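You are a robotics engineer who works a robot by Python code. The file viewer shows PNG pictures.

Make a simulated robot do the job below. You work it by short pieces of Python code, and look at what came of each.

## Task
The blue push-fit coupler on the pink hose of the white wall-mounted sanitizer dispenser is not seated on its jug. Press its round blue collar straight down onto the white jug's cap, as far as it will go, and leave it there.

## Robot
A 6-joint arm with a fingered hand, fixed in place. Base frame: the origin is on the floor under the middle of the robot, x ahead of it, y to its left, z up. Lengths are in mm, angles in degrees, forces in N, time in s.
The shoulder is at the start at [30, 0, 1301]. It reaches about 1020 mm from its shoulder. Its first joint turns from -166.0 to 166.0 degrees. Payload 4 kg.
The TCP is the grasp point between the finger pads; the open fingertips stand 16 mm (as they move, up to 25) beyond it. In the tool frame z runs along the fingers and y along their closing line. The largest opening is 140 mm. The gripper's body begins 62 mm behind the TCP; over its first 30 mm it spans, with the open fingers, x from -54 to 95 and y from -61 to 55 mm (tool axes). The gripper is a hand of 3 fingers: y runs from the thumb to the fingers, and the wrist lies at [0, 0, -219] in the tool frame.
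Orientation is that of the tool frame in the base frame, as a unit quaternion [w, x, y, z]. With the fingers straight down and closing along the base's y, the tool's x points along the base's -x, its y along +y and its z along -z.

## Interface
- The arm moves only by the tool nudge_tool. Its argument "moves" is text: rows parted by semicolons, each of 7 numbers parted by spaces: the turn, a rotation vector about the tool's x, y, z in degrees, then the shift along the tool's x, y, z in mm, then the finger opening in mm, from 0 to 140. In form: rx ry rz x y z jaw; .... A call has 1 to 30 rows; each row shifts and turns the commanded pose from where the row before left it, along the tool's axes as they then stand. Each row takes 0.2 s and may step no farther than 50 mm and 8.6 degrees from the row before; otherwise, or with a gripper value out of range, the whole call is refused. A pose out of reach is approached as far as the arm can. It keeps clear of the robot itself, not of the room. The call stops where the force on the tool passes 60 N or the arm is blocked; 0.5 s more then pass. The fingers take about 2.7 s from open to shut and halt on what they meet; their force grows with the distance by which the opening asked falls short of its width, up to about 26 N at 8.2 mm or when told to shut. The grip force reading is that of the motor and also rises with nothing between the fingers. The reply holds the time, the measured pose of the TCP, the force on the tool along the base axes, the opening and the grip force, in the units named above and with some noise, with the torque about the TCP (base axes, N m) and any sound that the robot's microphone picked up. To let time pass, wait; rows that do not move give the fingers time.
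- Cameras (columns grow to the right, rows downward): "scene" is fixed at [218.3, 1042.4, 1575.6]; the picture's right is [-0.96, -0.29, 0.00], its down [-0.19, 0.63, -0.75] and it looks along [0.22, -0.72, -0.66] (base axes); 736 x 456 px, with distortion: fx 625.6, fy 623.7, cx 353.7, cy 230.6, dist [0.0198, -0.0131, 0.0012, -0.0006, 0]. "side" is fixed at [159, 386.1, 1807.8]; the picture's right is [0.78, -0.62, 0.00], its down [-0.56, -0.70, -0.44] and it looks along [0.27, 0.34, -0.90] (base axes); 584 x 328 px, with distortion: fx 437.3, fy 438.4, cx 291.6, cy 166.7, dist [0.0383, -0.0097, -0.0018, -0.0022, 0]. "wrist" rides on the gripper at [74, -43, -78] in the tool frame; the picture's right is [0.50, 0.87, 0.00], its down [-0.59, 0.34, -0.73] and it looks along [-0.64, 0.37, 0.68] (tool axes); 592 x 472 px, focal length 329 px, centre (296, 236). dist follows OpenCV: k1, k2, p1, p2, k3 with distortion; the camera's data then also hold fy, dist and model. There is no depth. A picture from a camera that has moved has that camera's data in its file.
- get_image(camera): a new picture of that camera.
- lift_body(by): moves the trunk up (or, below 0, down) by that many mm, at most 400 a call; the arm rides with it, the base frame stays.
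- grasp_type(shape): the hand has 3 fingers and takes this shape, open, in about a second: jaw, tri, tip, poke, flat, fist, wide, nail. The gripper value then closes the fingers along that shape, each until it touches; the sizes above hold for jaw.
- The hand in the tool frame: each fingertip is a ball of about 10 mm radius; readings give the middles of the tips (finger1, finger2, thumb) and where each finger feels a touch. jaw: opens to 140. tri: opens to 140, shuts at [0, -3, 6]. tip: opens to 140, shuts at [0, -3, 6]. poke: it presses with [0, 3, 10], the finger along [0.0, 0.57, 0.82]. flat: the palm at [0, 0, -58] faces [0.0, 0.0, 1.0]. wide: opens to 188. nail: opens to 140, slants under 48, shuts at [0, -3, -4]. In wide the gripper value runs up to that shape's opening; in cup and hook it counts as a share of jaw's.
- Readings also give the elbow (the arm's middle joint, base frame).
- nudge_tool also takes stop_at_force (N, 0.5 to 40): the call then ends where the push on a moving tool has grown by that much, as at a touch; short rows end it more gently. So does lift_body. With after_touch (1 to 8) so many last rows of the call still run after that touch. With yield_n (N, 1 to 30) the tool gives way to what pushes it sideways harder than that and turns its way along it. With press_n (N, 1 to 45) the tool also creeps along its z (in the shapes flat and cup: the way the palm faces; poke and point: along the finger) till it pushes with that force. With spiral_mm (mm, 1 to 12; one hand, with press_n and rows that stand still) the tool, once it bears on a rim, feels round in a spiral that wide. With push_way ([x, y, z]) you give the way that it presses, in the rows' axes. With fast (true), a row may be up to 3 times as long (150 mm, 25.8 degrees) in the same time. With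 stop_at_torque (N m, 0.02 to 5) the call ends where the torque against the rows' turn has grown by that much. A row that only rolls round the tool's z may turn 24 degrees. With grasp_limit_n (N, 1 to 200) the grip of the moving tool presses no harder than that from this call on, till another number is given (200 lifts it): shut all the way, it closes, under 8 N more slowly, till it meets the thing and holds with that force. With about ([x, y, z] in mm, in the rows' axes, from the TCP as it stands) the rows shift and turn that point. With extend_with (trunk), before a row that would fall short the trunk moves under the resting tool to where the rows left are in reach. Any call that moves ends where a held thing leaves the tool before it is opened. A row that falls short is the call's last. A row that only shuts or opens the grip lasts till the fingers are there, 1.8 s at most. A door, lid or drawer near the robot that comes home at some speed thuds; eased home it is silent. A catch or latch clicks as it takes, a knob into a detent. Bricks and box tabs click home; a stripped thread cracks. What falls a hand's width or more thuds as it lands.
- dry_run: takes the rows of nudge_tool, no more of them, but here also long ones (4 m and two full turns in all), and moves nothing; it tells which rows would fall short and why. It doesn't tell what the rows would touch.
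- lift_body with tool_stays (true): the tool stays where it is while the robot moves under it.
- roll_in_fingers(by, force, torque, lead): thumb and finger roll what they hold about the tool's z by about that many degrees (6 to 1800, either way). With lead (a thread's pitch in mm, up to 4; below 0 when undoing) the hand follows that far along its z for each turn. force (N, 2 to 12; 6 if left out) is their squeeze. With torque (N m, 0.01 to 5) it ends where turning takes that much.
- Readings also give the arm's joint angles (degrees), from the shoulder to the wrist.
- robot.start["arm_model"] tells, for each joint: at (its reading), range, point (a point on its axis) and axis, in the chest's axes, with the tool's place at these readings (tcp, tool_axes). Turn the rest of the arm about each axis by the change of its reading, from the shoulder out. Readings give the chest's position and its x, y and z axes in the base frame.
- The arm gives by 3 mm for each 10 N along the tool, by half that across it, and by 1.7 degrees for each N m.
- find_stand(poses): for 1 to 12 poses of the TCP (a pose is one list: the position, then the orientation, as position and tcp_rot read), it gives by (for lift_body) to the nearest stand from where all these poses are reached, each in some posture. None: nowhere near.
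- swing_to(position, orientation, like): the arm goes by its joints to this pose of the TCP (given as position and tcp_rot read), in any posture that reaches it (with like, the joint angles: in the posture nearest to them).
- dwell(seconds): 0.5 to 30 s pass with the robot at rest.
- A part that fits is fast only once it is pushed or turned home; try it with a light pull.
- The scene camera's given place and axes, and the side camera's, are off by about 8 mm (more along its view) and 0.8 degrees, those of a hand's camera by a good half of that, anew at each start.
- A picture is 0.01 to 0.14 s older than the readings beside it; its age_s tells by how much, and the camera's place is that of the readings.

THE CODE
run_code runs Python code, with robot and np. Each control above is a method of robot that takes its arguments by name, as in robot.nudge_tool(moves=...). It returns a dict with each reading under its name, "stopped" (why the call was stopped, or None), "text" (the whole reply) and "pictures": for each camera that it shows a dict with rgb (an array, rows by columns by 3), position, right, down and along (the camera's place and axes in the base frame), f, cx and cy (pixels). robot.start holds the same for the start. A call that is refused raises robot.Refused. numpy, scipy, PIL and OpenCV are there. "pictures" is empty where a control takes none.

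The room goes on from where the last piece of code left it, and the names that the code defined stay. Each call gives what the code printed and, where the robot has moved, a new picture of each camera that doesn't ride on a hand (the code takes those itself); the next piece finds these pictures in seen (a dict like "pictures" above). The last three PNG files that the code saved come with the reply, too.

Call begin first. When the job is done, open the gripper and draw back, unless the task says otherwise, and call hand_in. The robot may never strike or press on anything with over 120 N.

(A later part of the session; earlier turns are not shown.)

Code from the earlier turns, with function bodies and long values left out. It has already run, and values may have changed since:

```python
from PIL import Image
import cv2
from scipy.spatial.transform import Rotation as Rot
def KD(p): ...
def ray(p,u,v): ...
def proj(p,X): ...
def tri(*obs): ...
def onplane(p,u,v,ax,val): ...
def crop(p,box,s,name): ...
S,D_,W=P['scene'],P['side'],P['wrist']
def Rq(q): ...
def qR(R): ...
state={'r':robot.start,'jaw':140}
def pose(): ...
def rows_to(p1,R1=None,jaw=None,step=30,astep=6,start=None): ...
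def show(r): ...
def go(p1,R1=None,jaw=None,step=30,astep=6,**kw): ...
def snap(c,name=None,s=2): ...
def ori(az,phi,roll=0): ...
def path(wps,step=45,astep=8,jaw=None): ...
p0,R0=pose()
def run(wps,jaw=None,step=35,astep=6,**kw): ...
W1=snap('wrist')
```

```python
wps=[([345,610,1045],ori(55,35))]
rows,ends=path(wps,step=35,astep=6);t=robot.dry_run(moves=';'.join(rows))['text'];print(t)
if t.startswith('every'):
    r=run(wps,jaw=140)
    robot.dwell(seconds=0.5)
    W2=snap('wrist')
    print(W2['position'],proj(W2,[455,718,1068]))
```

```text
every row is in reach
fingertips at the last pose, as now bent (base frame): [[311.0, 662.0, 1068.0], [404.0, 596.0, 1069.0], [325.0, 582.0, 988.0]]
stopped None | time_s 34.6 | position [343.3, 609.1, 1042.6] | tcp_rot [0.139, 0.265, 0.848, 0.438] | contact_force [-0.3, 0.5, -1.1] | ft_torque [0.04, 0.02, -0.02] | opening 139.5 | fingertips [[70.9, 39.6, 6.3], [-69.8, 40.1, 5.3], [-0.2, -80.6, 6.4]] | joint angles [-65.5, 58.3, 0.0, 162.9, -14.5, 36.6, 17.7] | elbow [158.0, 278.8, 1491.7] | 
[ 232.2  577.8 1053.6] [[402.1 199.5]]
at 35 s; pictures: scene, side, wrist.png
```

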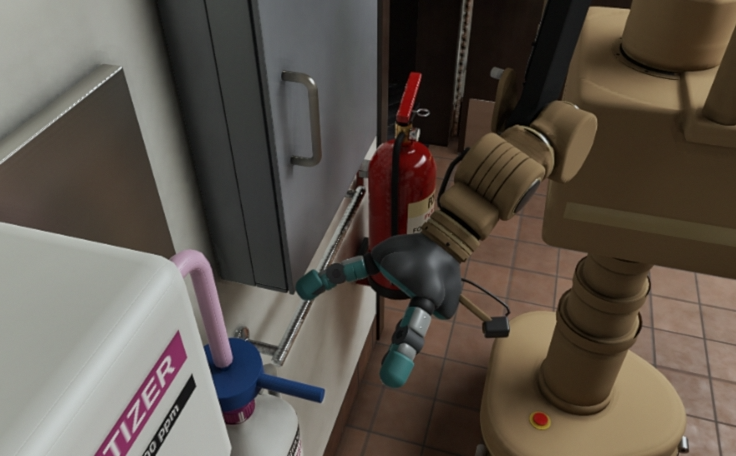

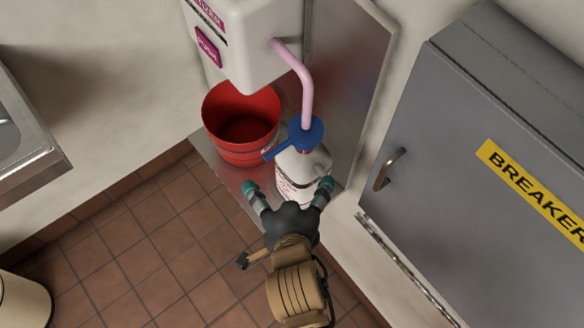

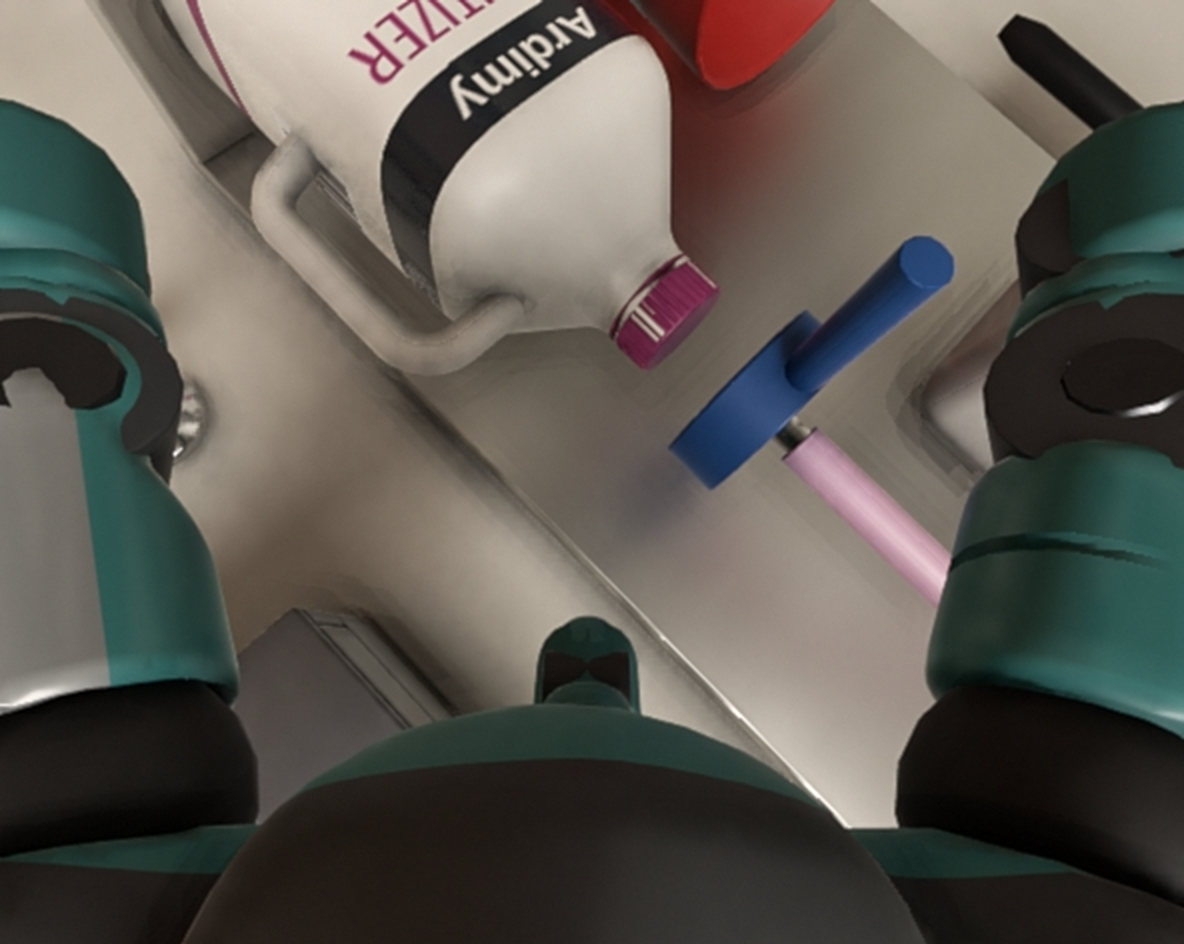

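```python
from PIL import ImageDraw
def rect(p,C,name,half=(110,110),s=4,grid=True):
    # resample picture on the vertical plane through C that faces the camera
    C=np.array(C,float);f=C-p['position'];f[2]=0;f/=np.linalg.norm(f);rt=np.array([f[1],-f[0],0])
    us=np.arange(-half[0]*s,half[0]*s)/s;vs=-np.arange(-half[1]*s,half[1]*s)/s
    U,V=np.meshgrid(us,vs);X=C+U[...,None]*rt+V[...,None]*np.array([0,0,1.])
    uv=proj(p,X.reshape(-1,3)).reshape(*U.shape,2).astype(np.float32)
    im=Image.fromarray(cv2.remap(p['rgb'],uv[...,0],uv[...,1],cv2.INTER_CUBIC))
    d=ImageDraw.Draw(im)
    if grid:
        for z in range(int(C[2]-half[1])//10*10,int(C[2]+half[1]),10):
            y=(half[1]-(z-C[2]))*s;d.line([(0,y),(25,y)],fill='yellow');d.text((28,y-5),str(z),fill='yellow')
        for u in range(-half[0],half[0],10):
            x=(u+half[0])*s;d.line([(x,0),(x,15)],fill='yellow');d.text((x-6,17),str(u),fill='yellow')
        for y in range(0,im.height,12): d.line([(half[0]*s,y),(half[0]*s,y+4)],fill='lime')
    im.save(name);return rt
print('hose end',tri((W1,975/2,465/2),(W2,802/2,445/2),(S,223.5,363),(D_,306,127)))
print('hose end',tri((W1,975/2,465/2),(W2,802/2,445/2)))
print('stem base',tri((W1,960/2,445/2),(W2,783/2,424/2)))
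print('cap top',tri((W1,886/2,348/2),(W2,685/2,331/2)))
print('stub end',tri((W2,926/2,263/2),(S,321.5,395),(D_,265.5,158)))
print(rect(W2,[455,718,1040],'a.png'),rect(W1,[455,718,1040],'b.png'))
```

```text
hose end (array([ 457.2,  712.1, 1076.4]), [6.0, 7.5, 11.9, 4.0])
hose end (array([ 457.1,  705. , 1079.6]), [0.5, 0.5])
stem base (array([ 459.7,  707.2, 1069.2]), [0.3, 0.3])
cap top (array([ 458.2,  706.9, 1017.5]), [0.9, 0.9])
stub end (array([ 357.3,  715.2, 1059.2]), [7.7, 8.6, 4.4])
[ 0.5 -0.8  0. ] [ 0.6 -0.8  0. ]
at 35 s; pictures: a.png, b.png
```

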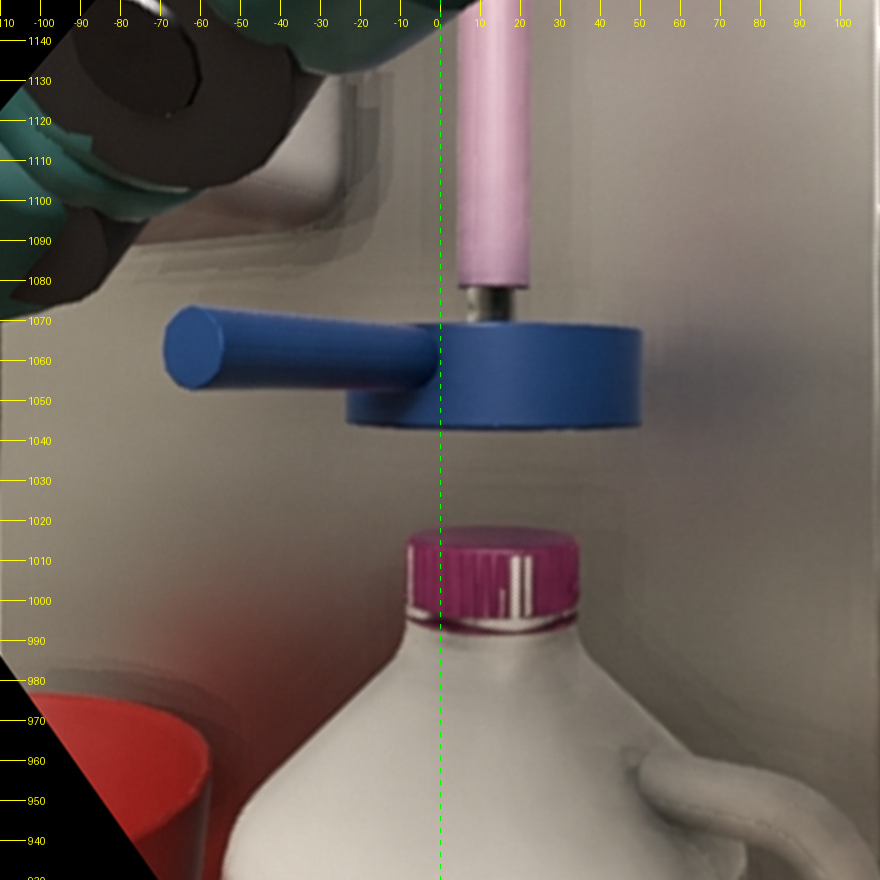

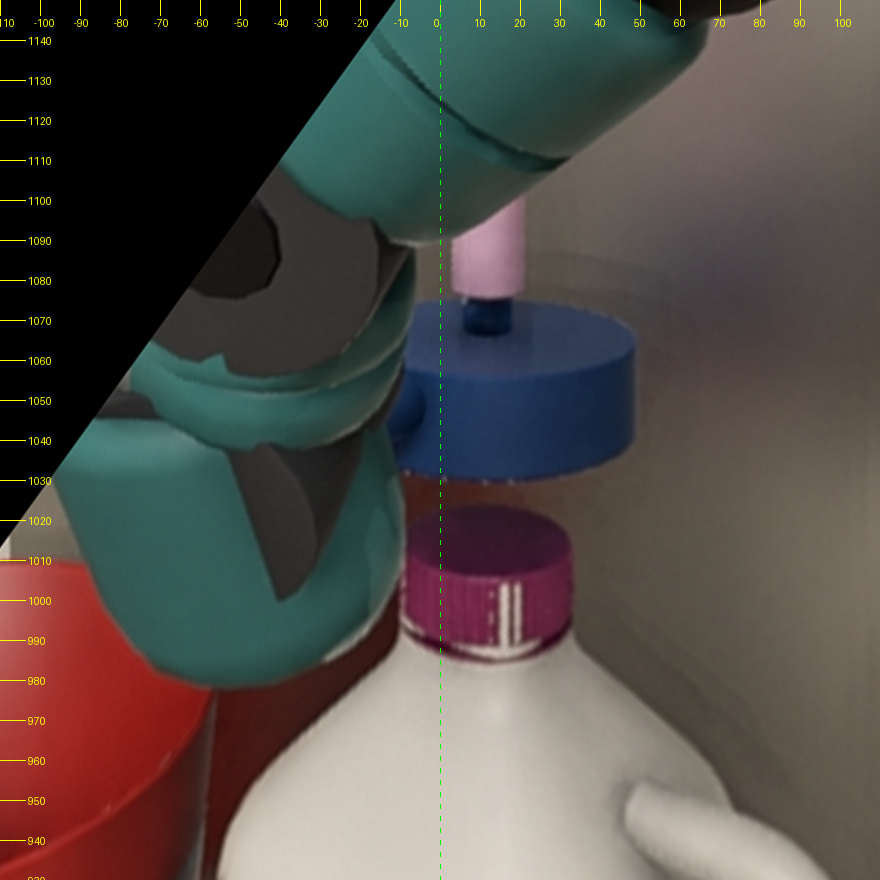

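```python
def tips(r=None):
    r=r or state['r'];return np.array(r['position'])+Rq(r['tcp_rot']).apply(np.array(r['fingertips']))
def mark(p,pts,box,s,name,rad=10):
    im=Image.fromarray(p['rgb']).crop(box);im=im.resize((im.width*s,im.height*s),Image.BICUBIC);d=ImageDraw.Draw(im)
    for X in pts:
        u,v=proj(p,X)[0];rr=rad*p['f']/np.dot(np.array(X)-p['position'],p['along'])*s
        u=(u+.5-box[0])*s;v=(v+.5-box[1])*s
        d.ellipse([u-rr,v-rr,u+rr,v+rr],outline='yellow');d.point([u,v],fill='red')
    im.save(name)
r=robot.grasp_type(shape='flat');state['r']=r;show(r)
R1=ori(50,40)
state['jaw']=140
r=run([([385,630,1095],R1)])
r=robot.dwell(seconds=0.5);state['r']=r;show(r)
print(tips())
S3=robot.get_image(camera='scene')['pictures']['scene'];D3=robot.get_image(camera='side')['pictures']['side'];W3=robot.get_image(camera='wrist')['pictures']['wrist']
mark(S3,tips(),(180,200,460,440),4,'a.png');mark(D3,tips(),(230,90,370,240),7,'b.png');mark(W3,tips(),(0,0,592,472),2,'c.png')
```

```text
stopped None | time_s 36.0 | position [343.1, 609.1, 1042.6] | tcp_rot [0.139, 0.267, 0.848, 0.436] | contact_force [0.5, 0.6, -0.6] | ft_torque [0.0, -0.01, 0.03] | opening 0.1 | fingertips [[33.2, 18.3, 13.2], [-29.8, 17.1, 13.6], [0.0, 1.0, -0.9]] | joint angles [-65.5, 58.3, 0.0, 162.8, -14.5, 36.7, 17.7] | elbow [158.0, 278.8, 1491.7] | 
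stopped None | time_s 37.0 | position [386.4, 629.9, 1098.1] | tcp_rot [0.144, 0.308, 0.852, 0.398] | contact_force [-1.0, 0.1, 0.2] | ft_torque [0.01, 0.01, -0.03] | opening 0.1 | fingertips [[27.7, 15.8, 12.7], [-27.1, 15.8, 12.3], [0.0, 5.5, -6.4]] | joint angles [-63.6, 51.7, 0.0, 148.9, -15.7, 41.6, 20.5] | elbow [156.1, 257.8, 1524.2] | 
stopped None | time_s 37.5 | position [386.3, 630.1, 1097.8] | tcp_rot [0.145, 0.308, 0.85, 0.401] | contact_force [-0.8, -0.1, 0.4] | ft_torque [0.01, 0.01, 0.05] | opening 0.1 | fingertips [[27.7, 15.8, 12.7], [-27.1, 15.8, 12.3], [0.0, 5.5, -6.4]] | joint angles [-63.7, 51.8, 0.0, 149.1, -15.8, 41.4, 20.5] | elbow [156.1, 257.8, 1524.2] | 
[[ 377.7  663.1 1101.9]
 [ 419.6  627.8 1102.2]
 [ 385.4  629.  1106.1]]
at 38 s; pictures: scene, side, a.png, b.png, c.png
```

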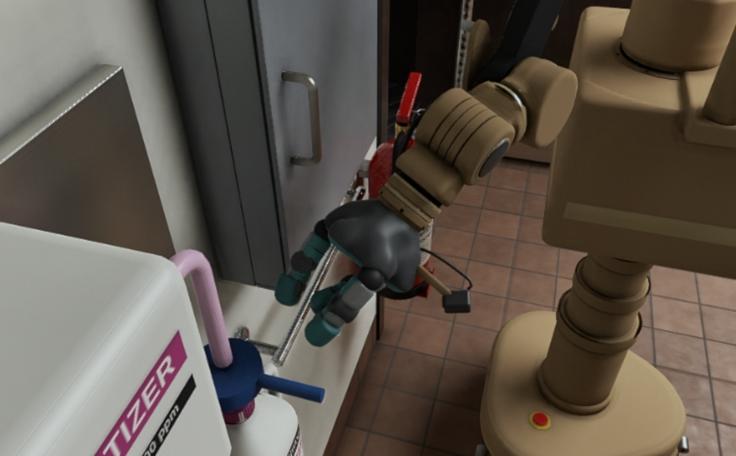

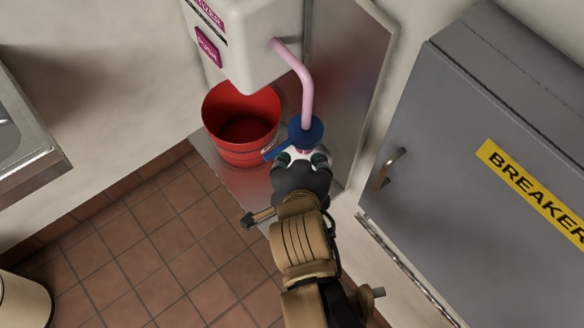

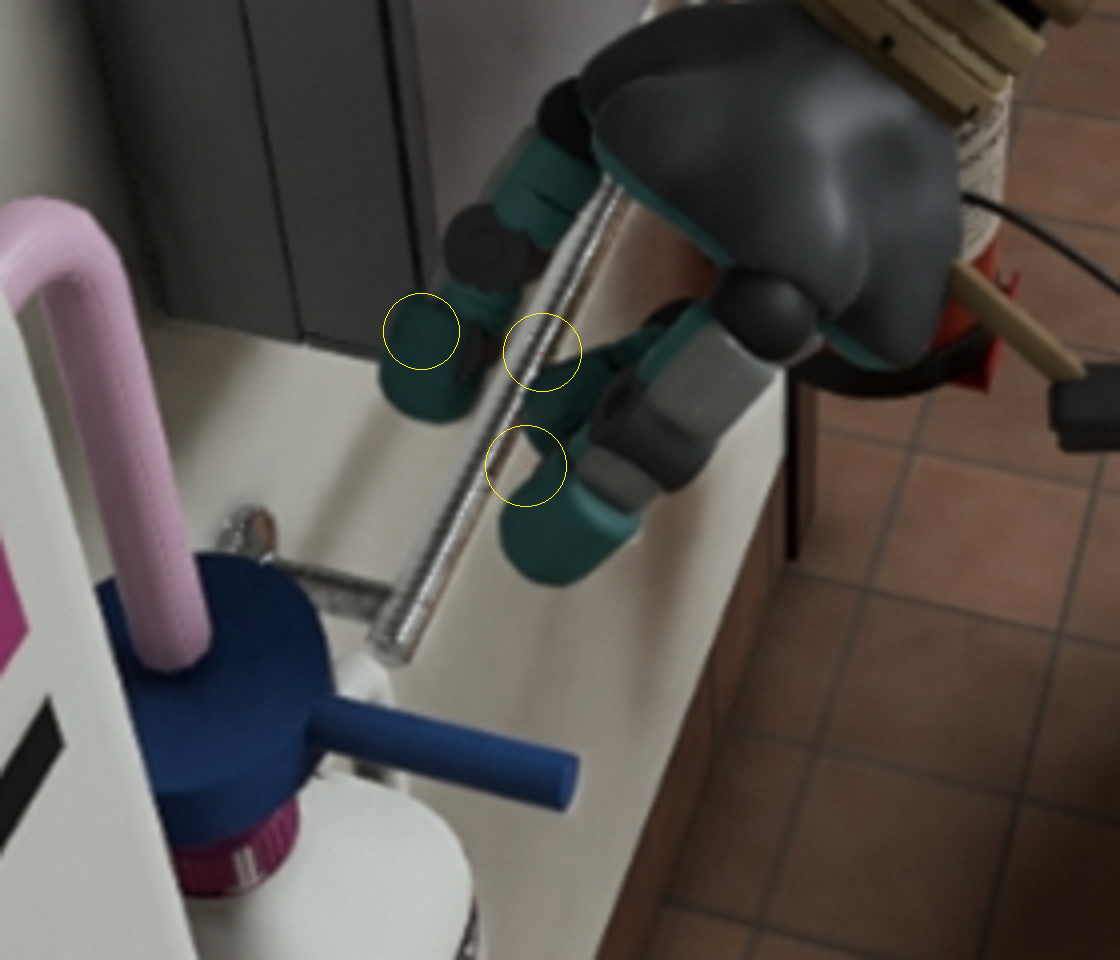

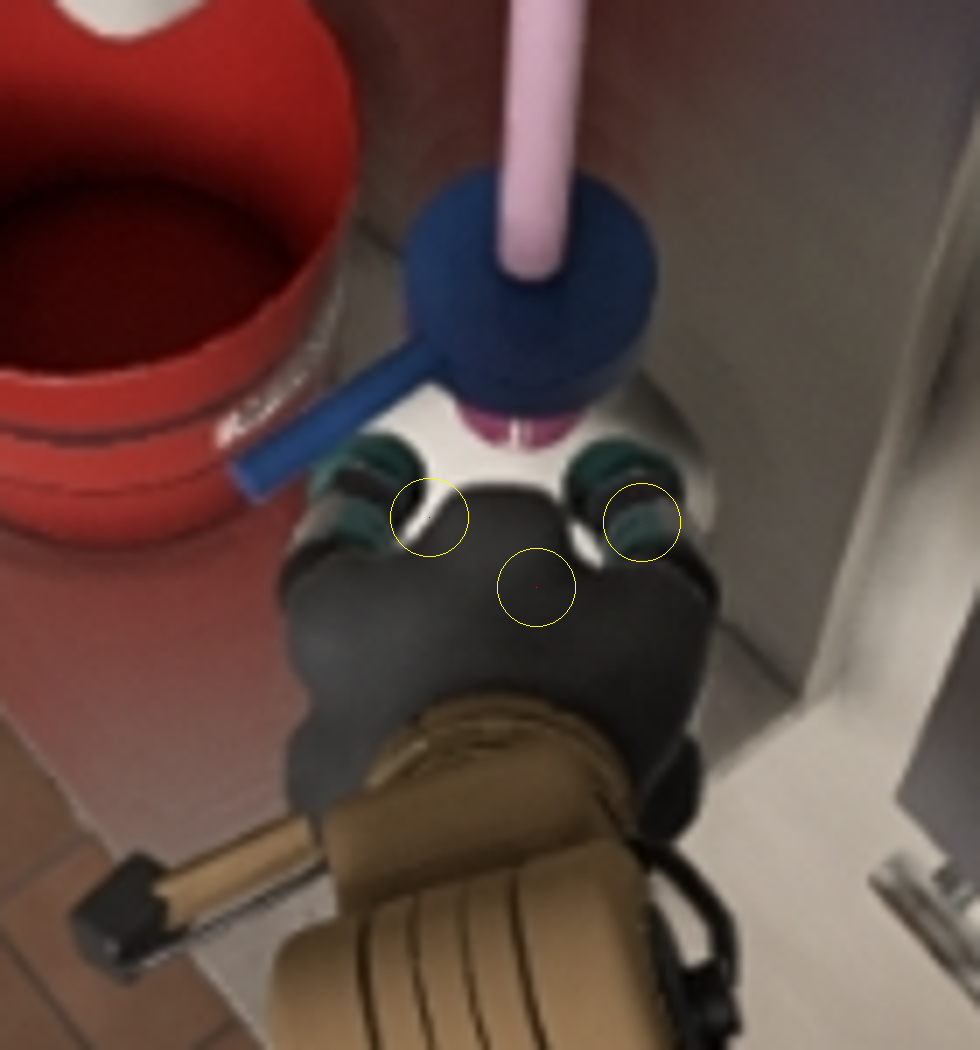

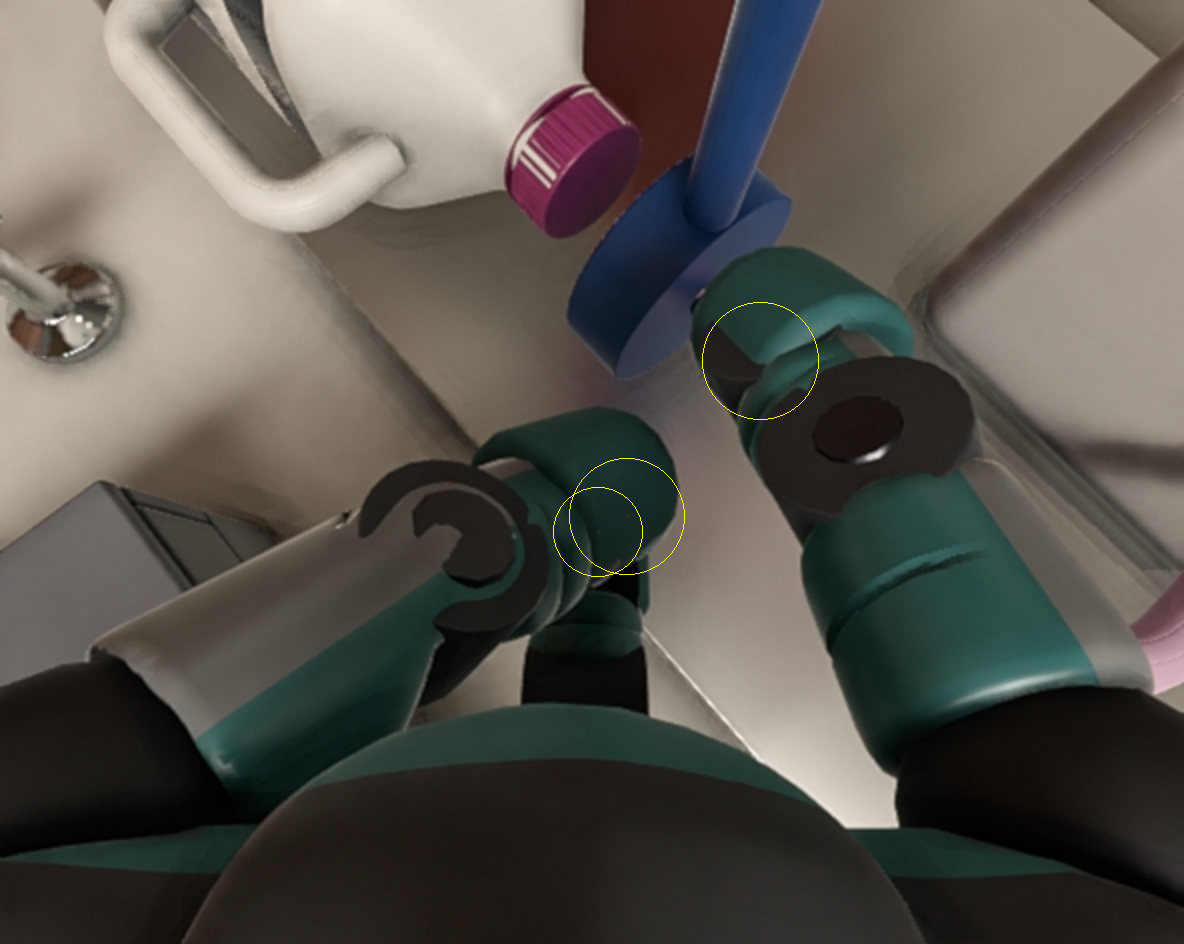

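```python
print('cap top',tri((W1,886/2,348/2),(W2,685/2,331/2),(W3,592/2,181/2)))
print('cap top',tri((W2,685/2,331/2),(W3,592/2,181/2)))
r=robot.grasp_type(shape='jaw') if False else None
C=np.array([459,707,1068.])
az=50;a=np.radians(az);F=np.array([np.cos(a),np.sin(a),0]);L=np.array([-F[1],F[0],0])
R2=ori(az,53)
def tcp_for(mid,R,loc=(0,14,12)): return np.array(mid)-R.apply(loc)
wps=[(tcp_for(C-60*F+[0,0,32],R2),R2),(tcp_for(C-5*F+[0,0,32],R2),R2),(tcp_for(C-5*F+[0,0,-35],R2),R2)]
rows,ends=path(wps,step=20);print(ends,robot.dry_run(moves=';'.join(rows))['text'])
r=robot.grasp_type(shape='fist');state['r']=r;show(r)
r=robot.grasp_type(shape='flat');state['r']=r;show(r)
r=run(wps[:1],step=15,astep=4)
r=robot.dwell(seconds=0.5);state['r']=r;show(r)
def look(tag=''):
    S_=robot.get_image(camera='scene')['pictures']['scene'];Dd=robot.get_image(camera='side')['pictures']['side'];Ww=robot.get_image(camera='wrist')['pictures']['wrist']
    crop(S_,(170,220,390,450),4,'a.png');crop(Dd,(245,80,365,210),7,'b.png');crop(Ww,(0,0,592,472),2,'c.png')
    t=tips();print('tips rel (fwd,left,up):',np.c_[(t-C)@F,(t-C)@L,t[:,2]-C[2]])
    return S_,Dd,Ww
S4,D4,W4=look()
```

```text
cap top (array([ 453. ,  704. , 1018.4]), [1.8, 0.9, 1.6])
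cap top (array([ 449.7,  701.9, 1018.6]), [0.7, 0.7])
[2, 5, 9] every row is in reach
fingertips at the last pose, as now bent (base frame): [[435.0, 723.0, 1032.0], [477.0, 687.0, 1033.0], [444.0, 690.0, 1041.0]]
stopped None | time_s 38.4 | position [386.2, 630.0, 1097.7] | tcp_rot [0.145, 0.308, 0.85, 0.401] | contact_force [0.7, 0.3, -0.3] | ft_torque [0.0, -0.01, 0.02] | opening 0.1 | fingertips [[7.9, 5.3, -1.5], [-7.7, 4.7, -1.7], [-0.3, -5.2, -5.4]] | joint angles [-63.7, 51.8, 0.0, 149.1, -15.8, 41.4, 20.5] | elbow [156.1, 257.8, 1524.2] | 
stopped None | time_s 39.3 | position [386.2, 630.0, 1097.7] | tcp_rot [0.145, 0.308, 0.85, 0.401] | contact_force [0.3, 0.0, -0.4] | ft_torque [0.01, 0.0, 0.01] | opening 133.0 | fingertips [[24.6, 14.2, 13.0], [-23.4, 13.6, 10.2], [0.4, 3.5, -5.3]] | joint angles [-63.7, 51.8, 0.0, 149.1, -15.8, 41.4, 20.5] | elbow [156.1, 257.8, 1524.2] | 
stopped None | time_s 40.7 | position [409.2, 647.2, 1099.8] | tcp_rot [0.11, 0.322, 0.893, 0.295] | contact_force [-0.4, -0.2, 0.2] | ft_torque [0.0, -0.01, 0.01] | opening 133.0 | fingertips [[27.2, 15.1, 12.5], [-26.9, 15.6, 12.4], [0.1, 6.0, -5.9]] | joint angles [-61.8, 52.9, 0.0, 136.6, -8.7, 54.2, 14.3] | elbow [167.1, 254.8, 1520.8] | 
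stopped None | time_s 41.2 | position [409.2, 647.2, 1099.8] | tcp_rot [0.11, 0.322, 0.893, 0.296] | contact_force [-0.2, 0.5, -0.6] | ft_torque [0.01, 0.04, 0.01] | opening 133.0 | fingertips [[27.2, 15.1, 12.5], [-26.9, 15.6, 12.4], [0.1, 6.0, -5.9]] | joint angles [-61.8, 52.9, 0.0, 136.7, -8.8, 54.1, 14.3] | elbow [167.1, 254.8, 1520.8] | 
tips rel (fwd,left,up): [[-58.4  27.   30.7]
 [-57.8 -27.1  31.4]
 [-76.6  -0.1  40.1]]
at 41 s; pictures: scene, side, a.png, b.png, c.png
```

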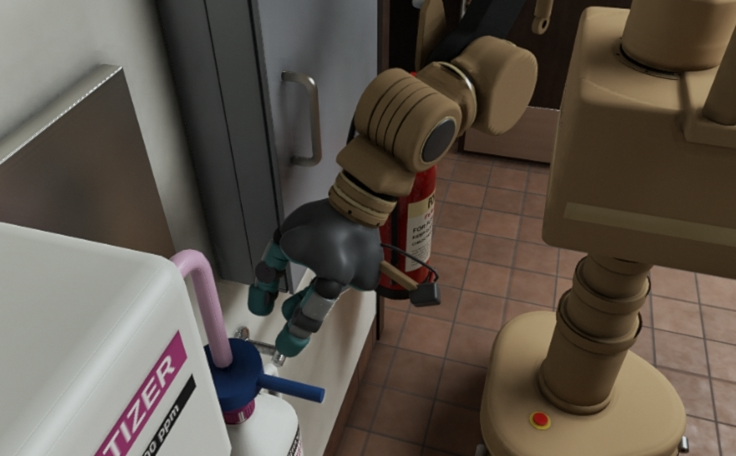

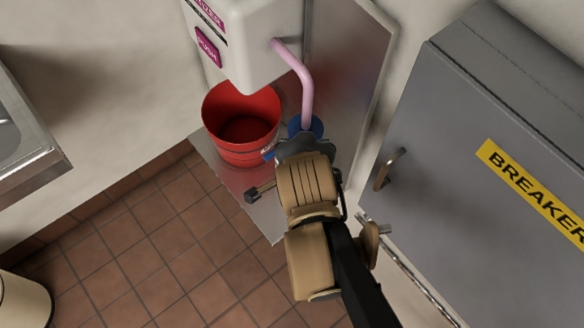

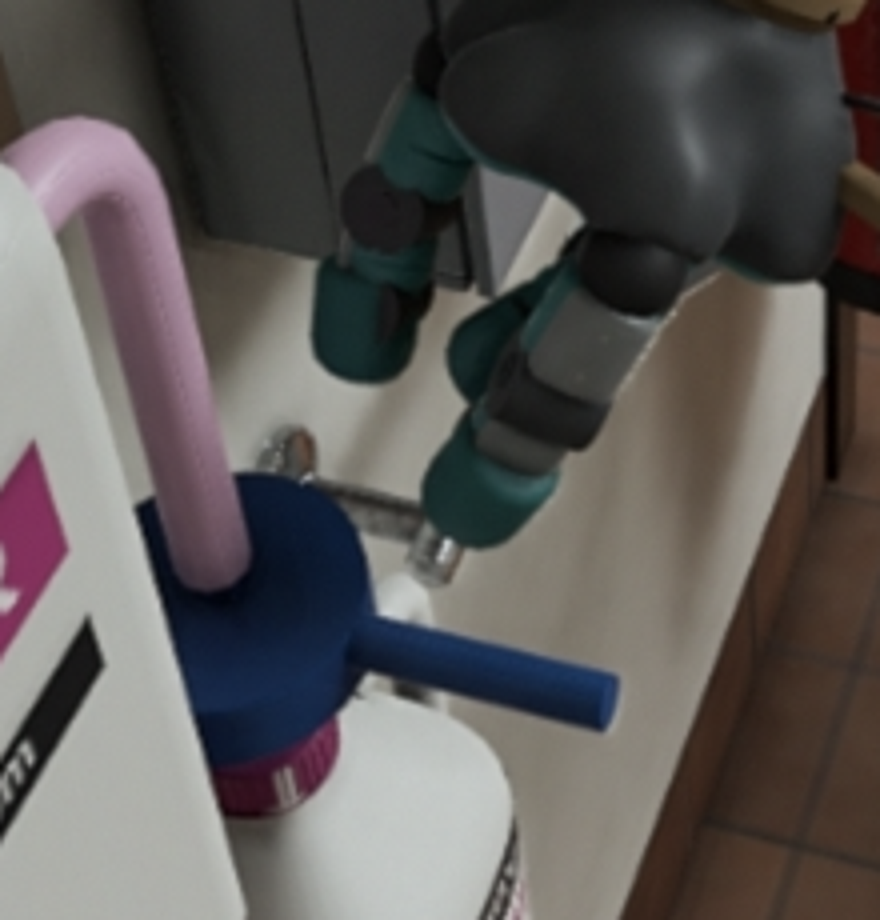

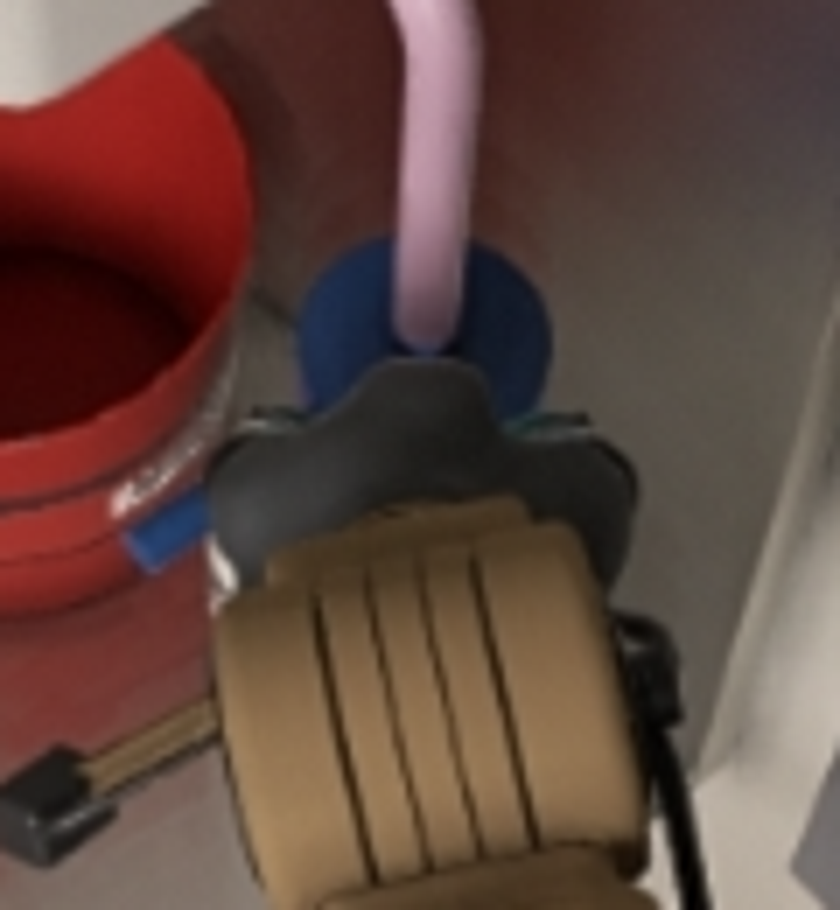

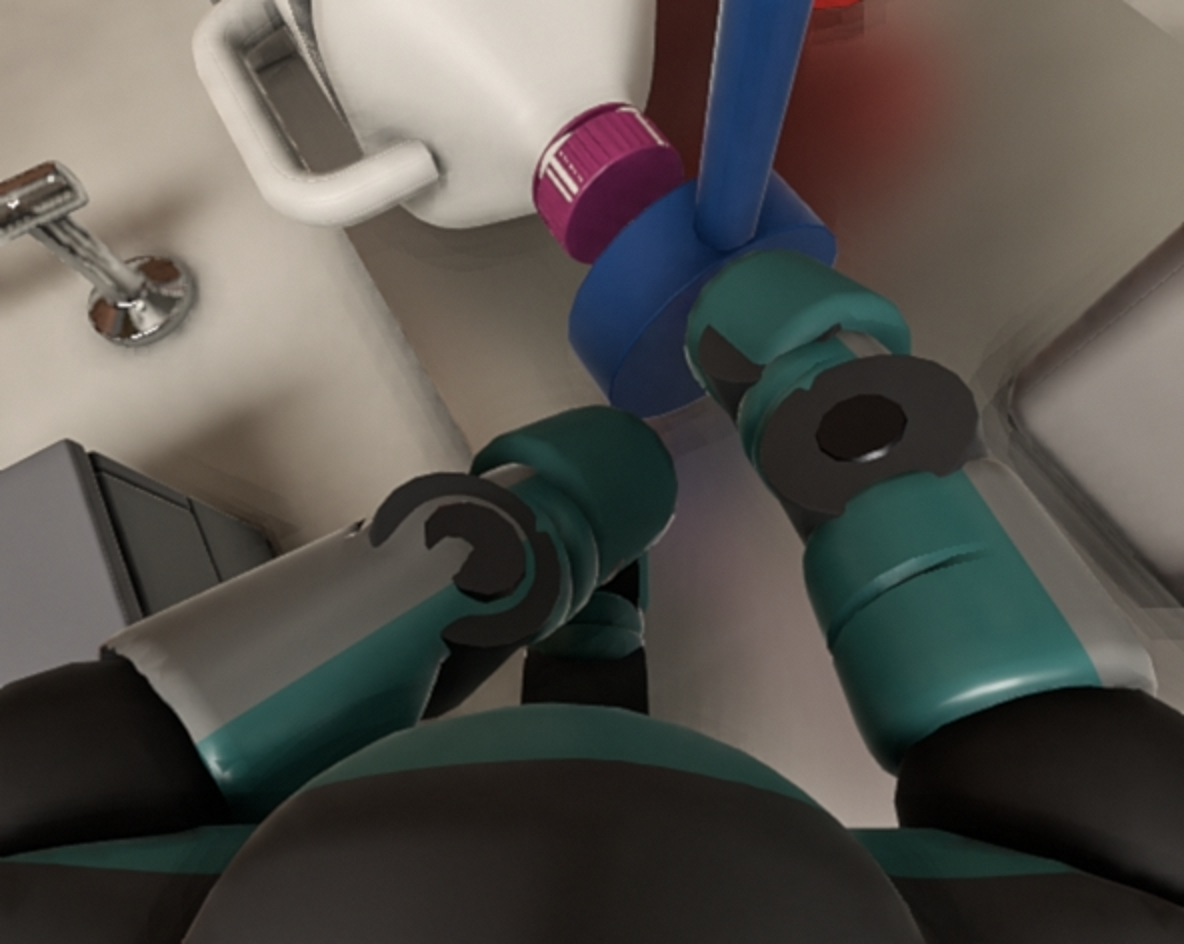

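```python
r=robot.nudge_tool(moves='0 0 0 0 0 0 0;0 0 0 0 0 0 0');state['r']=r;state['jaw']=0;show(r)
def circ(c,z,rad,n=120):
    t=np.linspace(0,2*np.pi,n);return np.c_[c[0]+rad*np.cos(t),c[1]+rad*np.sin(t),np.full(n,z)]
# rim points picked in the 2x pictures: (view, which rim, u, v)
obs=[(W2,'t',712,489),(W2,'b',670,448),(W2,'b',806,311),
     (W1,'t',877,493),(W1,'b',843,438),(W1,'t',1008,432),
     (W3,'t',622,378),(W3,'b',568,316),(W3,'t',791,203),
     (W4,'t',636,415),(W4,'b',569,322),(W4,'t',836,246)]
from scipy.optimize import least_squares
def dist_curve(p,X,u,v):
    uv=proj(p,X);return np.min(np.hypot(uv[:,0]-(u/2-.25),uv[:,1]-(v/2-.25)))
def res(x):
    cx,cy,zt,zb,rad=x;out=[]
    for p,w,u,v in obs:
        o,d=ray(p,u/2-.25,v/2-.25)
        # silhouette corners: ray is tangent to the cylinder in plan and meets the rim height there
        dh=d[:2]/np.linalg.norm(d[:2]);e=np.array([cx,cy])-o[:2]
        lat=abs(dh[0]*e[1]-dh[1]*e[0]);s=e@dh/np.linalg.norm(d[:2])
        out+= [lat-rad,(o[2]+s*d[2]-(zt if w=='t' else zb))*0.6]
    return out
s=least_squares(res,[458,706,1068,1044,36]);print(s.x,np.round(s.fun,1))
def over(p,x,name):
    im=Image.fromarray(p['rgb']);im=im.resize((im.width*2,im.height*2),Image.BICUBIC);d=ImageDraw.Draw(im)
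    for z,rad in [(x[2],x[4]),(x[3],x[4]),(1017,21.5)]:
        d.line([tuple(q) for q in (proj(p,circ(x,z,rad))+.5)*2],fill='yellow')
    im.crop((450,50,1100,550)).save(name)
over(W4,s.x,'a.png');over(W3,s.x,'b.png');over(W2,s.x,'c.png')
```

```text
stopped None | time_s 46.5 | position [409.3, 647.2, 1099.7] | tcp_rot [0.11, 0.322, 0.893, 0.296] | contact_force [0.0, 0.4, 0.0] | ft_torque [0.04, 0.02, -0.04] | opening 133.0 | fingertips [[27.2, 15.1, 12.5], [-26.9, 15.6, 12.4], [0.1, 6.0, -5.9]] | joint angles [-61.8, 52.9, 0.0, 136.7, -8.8, 54.1, 14.3] | elbow [167.1, 254.8, 1520.8] | 
[ 453.5  700.8 1071.  1042.9   31.3] [  1.8  -2.4   1.8   1.2   4.6   1.5   1.1   0.   -0.3   0.6 -13.8   3.4
   0.4  -1.5  -0.7  -0.5   5.5  -1.2  -2.3   1.1  -1.9  -2.8   3.7   0.7]
at 47 s; pictures: scene, side, a.png, b.png, c.png
```

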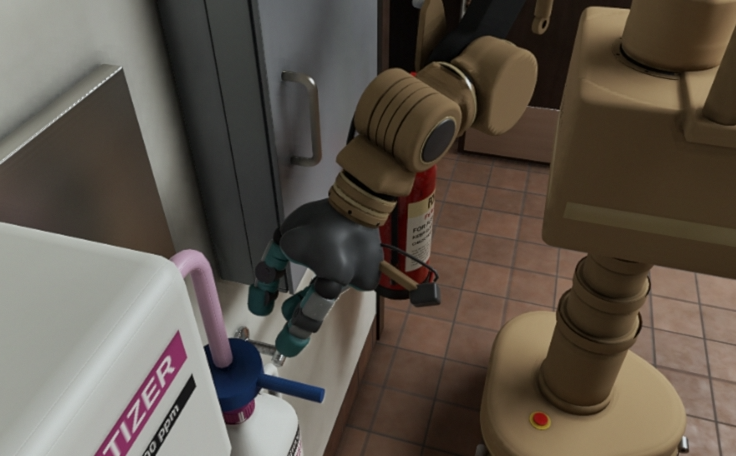

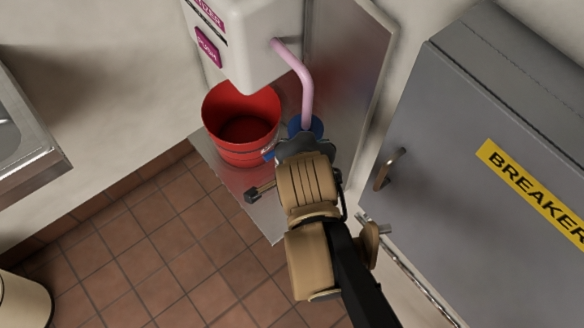

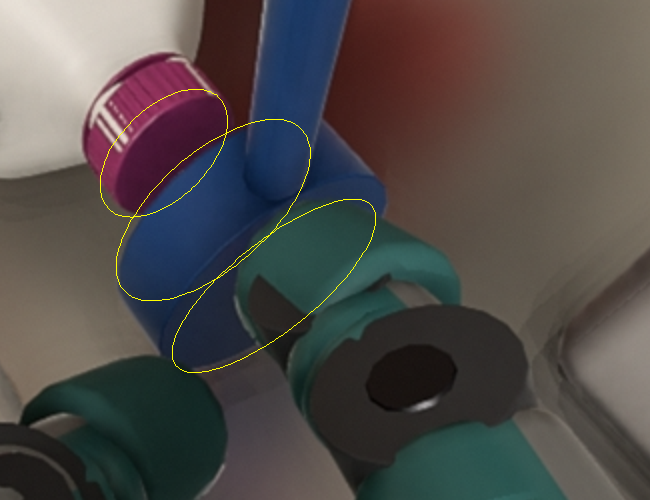

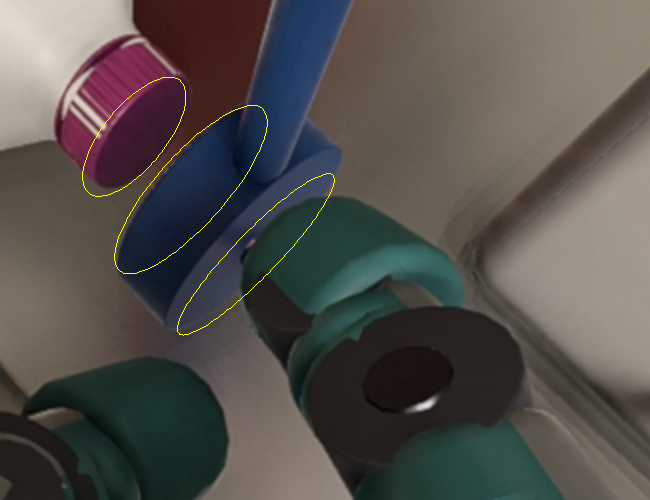

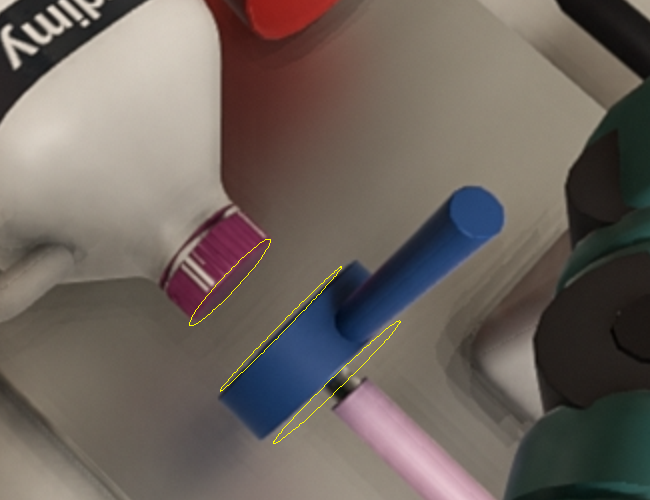

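```python
def masks(p):
    im=cv2.resize(p['rgb'],None,fx=2,fy=2,interpolation=cv2.INTER_CUBIC).astype(float)
    R_,G_,B_=im[...,0],im[...,1],im[...,2]
    blue=(B_>R_*1.25+3)&(B_>G_*1.2+2)
    mag=(R_>G_*1.7)&(B_>G_*1.15)
    teal=(G_>R_*1.2)&(G_>B_*0.95)
    return blue,mag,teal
def edge(m,bad):
    m=cv2.morphologyEx(m.astype(np.uint8),cv2.MORPH_OPEN,np.ones((3,3)))
    cs,_=cv2.findContours(m,cv2.RETR_EXTERNAL,cv2.CHAIN_APPROX_NONE);c=max(cs,key=cv2.contourArea)[:,0]
    bad=cv2.dilate(cv2.morphologyEx(bad.astype(np.uint8),cv2.MORPH_OPEN,np.ones((3,3))),np.ones((13,13)))
    c=c[bad[c[:,1],c[:,0]]==0];return (c[::4]+.5)/2-.5
def hull_d(p,X,pts):
    h=cv2.convexHull(proj(p,X).astype(np.float32)*50)
    return np.array([-cv2.pointPolygonTest(h,(float(u*50),float(v*50)),True)/50 for u,v in pts])
views=[W1,W2,W3,W4];E=[]
for p in views:
    b,m,t=masks(p);E.append((edge(b,t),edge(m,b|t)))
def adj(p,x):
    # camera offset in its own axes
    M=np.array([p['right'],p['down'],p['along']]).T;M2=M@Rot.from_rotvec(np.radians(x[:3])).as_matrix()
    q=dict(p);q['right'],q['down'],q['along']=M2.T;q['position']=p['position']+M@x[3:6];return q
def stub(x):
    t=np.linspace(0,2*np.pi,40);a=np.radians(x[11]);d=np.array([-np.cos(a),-np.sin(a),0]);n=np.array([-d[1],d[0],0])
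    ring=x[9]*(np.cos(t)[:,None]*n+np.sin(t)[:,None]*np.array([0,0,1]))+np.array([x[0],x[1],x[8]])
    return np.r_[ring+30*d,ring+x[10]*d]
def res(x):
    out=[]
    for p,(eb,em) in zip(views,E):
        q=adj(p,x[12:])
        d1=hull_d(q,np.r_[circ(x,x[2],x[4]),circ(x,x[3],x[4])],eb);d2=hull_d(q,stub(x),eb)
        out+=list(np.minimum(d1,d2))+list(hull_d(q,np.r_[circ(x,x[5],x[7]),circ(x,x[6],x[7])],em))
    return np.r_[np.array(out)*0.3,x[12:15]/0.4,x[15:18]/3]
x0=np.array([457,706,1068,1044,36,1016,996,21.5,1060,7,100,0,0,0,0,0,0,0.])
def jac(x):
    f0=res(x);return np.array([(res(x+0.05*e)-f0)/0.05 for e in np.eye(len(x))]).T
s=least_squares(res,x0,jac=jac,loss='cauchy',f_scale=0.5,max_nfev=40);X=s.x;print(X,np.median(abs(s.fun))/.3)
over(adj(W4,X[12:]),X,'a.png');over(adj(W3,X[12:]),X,'b.png');over(adj(W1,X[12:]),X,'c.png')
```

```text
[ 483.6  685.4 1075.8 1054.1   33.6 1026.6 1012.    20.  1069.     6.
   99.1    0.4   -0.4    0.3   -0.1   -9.3   23.6   25.9] 0.6145648309600551
at 47 s; pictures: a.png, b.png, c.png
```

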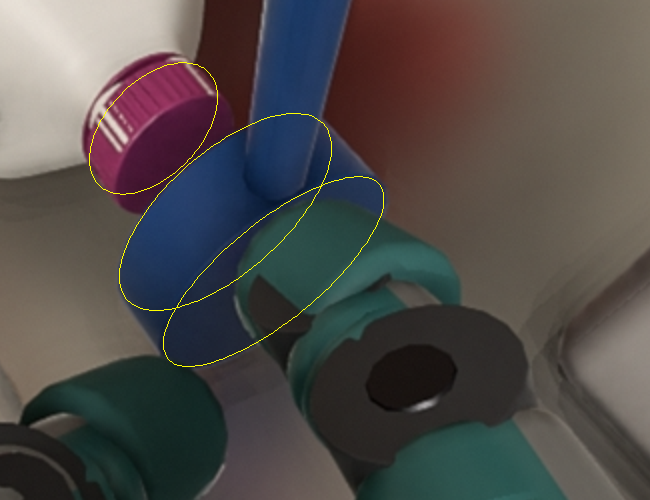

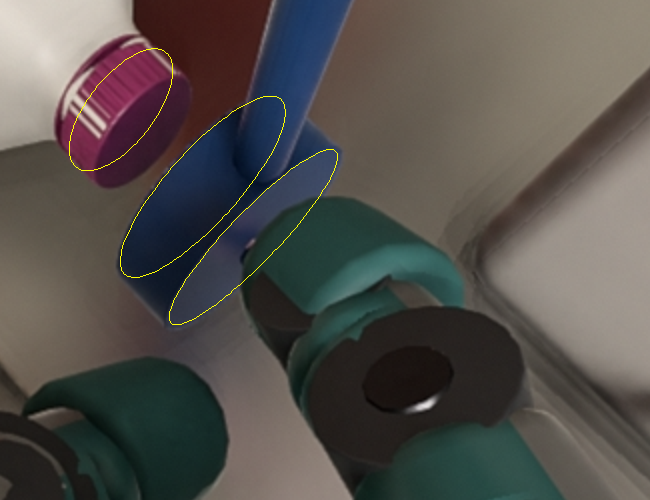

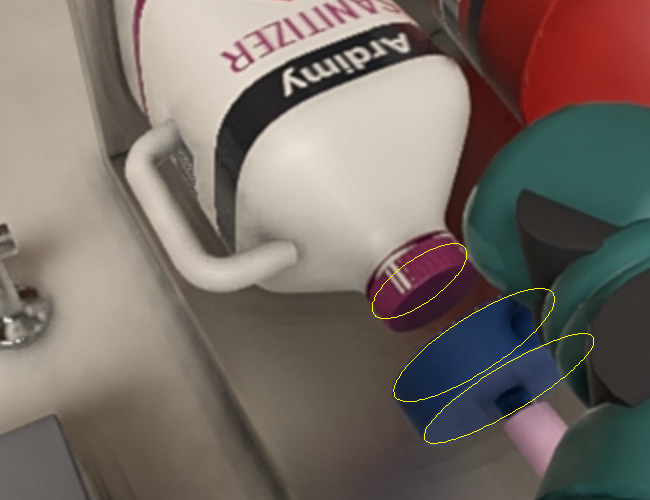

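```python
def res2(y): return res(np.r_[y,np.zeros(6)])[:-6]
def jac2(y):
    f0=res2(y);return np.array([(res2(y+0.05*e)-f0)/0.05 for e in np.eye(len(y))]).T
s=least_squares(res2,x0[:12],jac=jac2,loss='cauchy',f_scale=0.5,max_nfev=40);X=s.x;print(X,np.median(abs(s.fun))/.3)
over(W4,X,'a.png');over(W3,X,'b.png');over(W1,X,'c.png')
```

```text
[ 455.5  704.1 1066.8 1044.7   34.4 1016.3 1001.4   20.5 1060.2    6.2
   99.9    0.2] 1.0114495261100303
at 47 s; pictures: a.png, b.png, c.png
```

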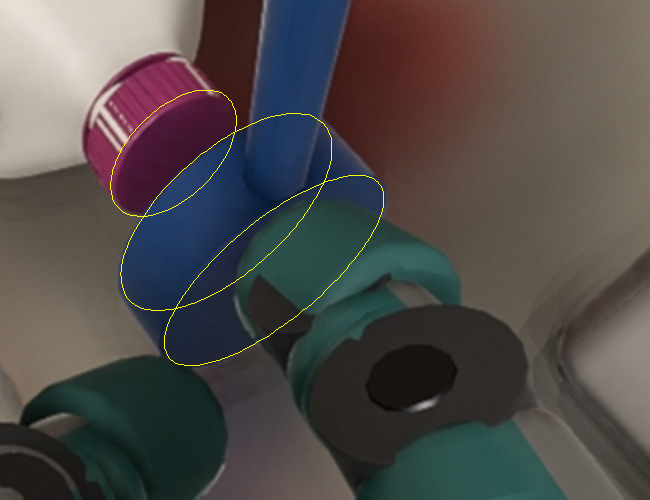

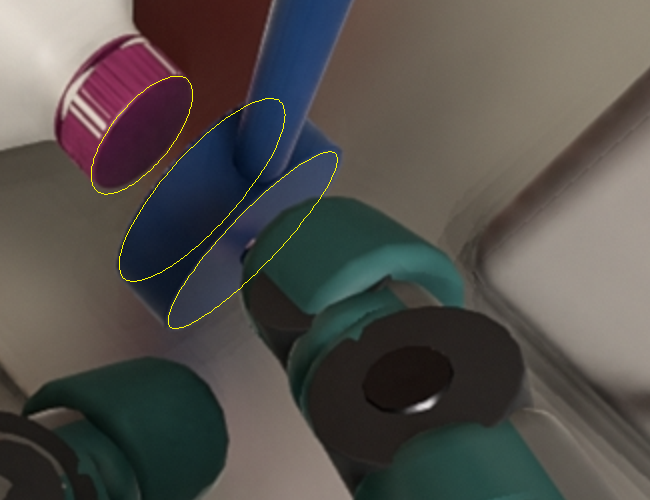

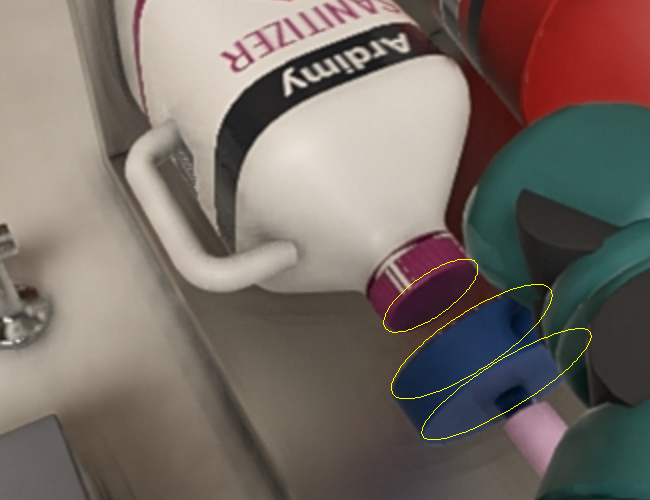

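```python
C=np.array([456.5,705,1067.])
LOC=(0,15.3,12.4)
r=run([(tcp_for(C-9*F+[0,0,24],R2,LOC),R2)],step=6,stop_at_force=3)
r=robot.dwell(seconds=0.5);state['r']=r;print(r['text'])
S5,D5,W5=look()
```

```text
stopped None | time_s 49.0 | position [436.8, 682.9, 1092.3] | tcp_rot [0.105, 0.326, 0.891, 0.299] | contact_force [0.4, 0.0, 0.2] | ft_torque [0.03, -0.01, 0.02] | opening 133.0 | fingertips [[27.2, 15.1, 12.5], [-26.9, 15.6, 12.4], [0.1, 6.0, -5.9]] | joint angles [-60.9, 58.9, 0.0, 131.1, -7.8, 53.7, 13.7] | elbow [181.7, 272.5, 1487.7] | 
time_s: 49.5
position: [436.8, 682.8, 1092.3]
tcp_rot: [0.105, 0.326, 0.891, 0.299]
contact_force: [0.1, 0.4, 0.0]
mean force: [-0.28, 0.07, -0.02]
ft_torque: [-0.01, -0.01, 0.0]
opening: 133.0
grip_force: 0.0
shape: flat
fingertips: [[27.2, 15.1, 12.5], [-26.9, 15.6, 12.4], [0.1, 6.0, -5.9]]
joint angles: [-60.9, 58.9, 0.0, 131.1, -7.8, 53.6, 13.7]
elbow: [181.4, 271.7, 1488.5]
trunk travel left (down, up): [-300.0, 290.0]
chest position: [0.2, 1.1, 1300.2]
chest axes: [[1.0, 0.0, -0.0002], [0.0, 1.0, -0.0004], [0.0002, 0.0004, 1.0]]
tips rel (fwd,left,up): [[-10.1  28.   24.6]
 [ -9.8 -26.1  24.6]
 [-28.4   0.9  33.6]]
at 50 s; pictures: scene, side, a.png, b.png, c.png
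```

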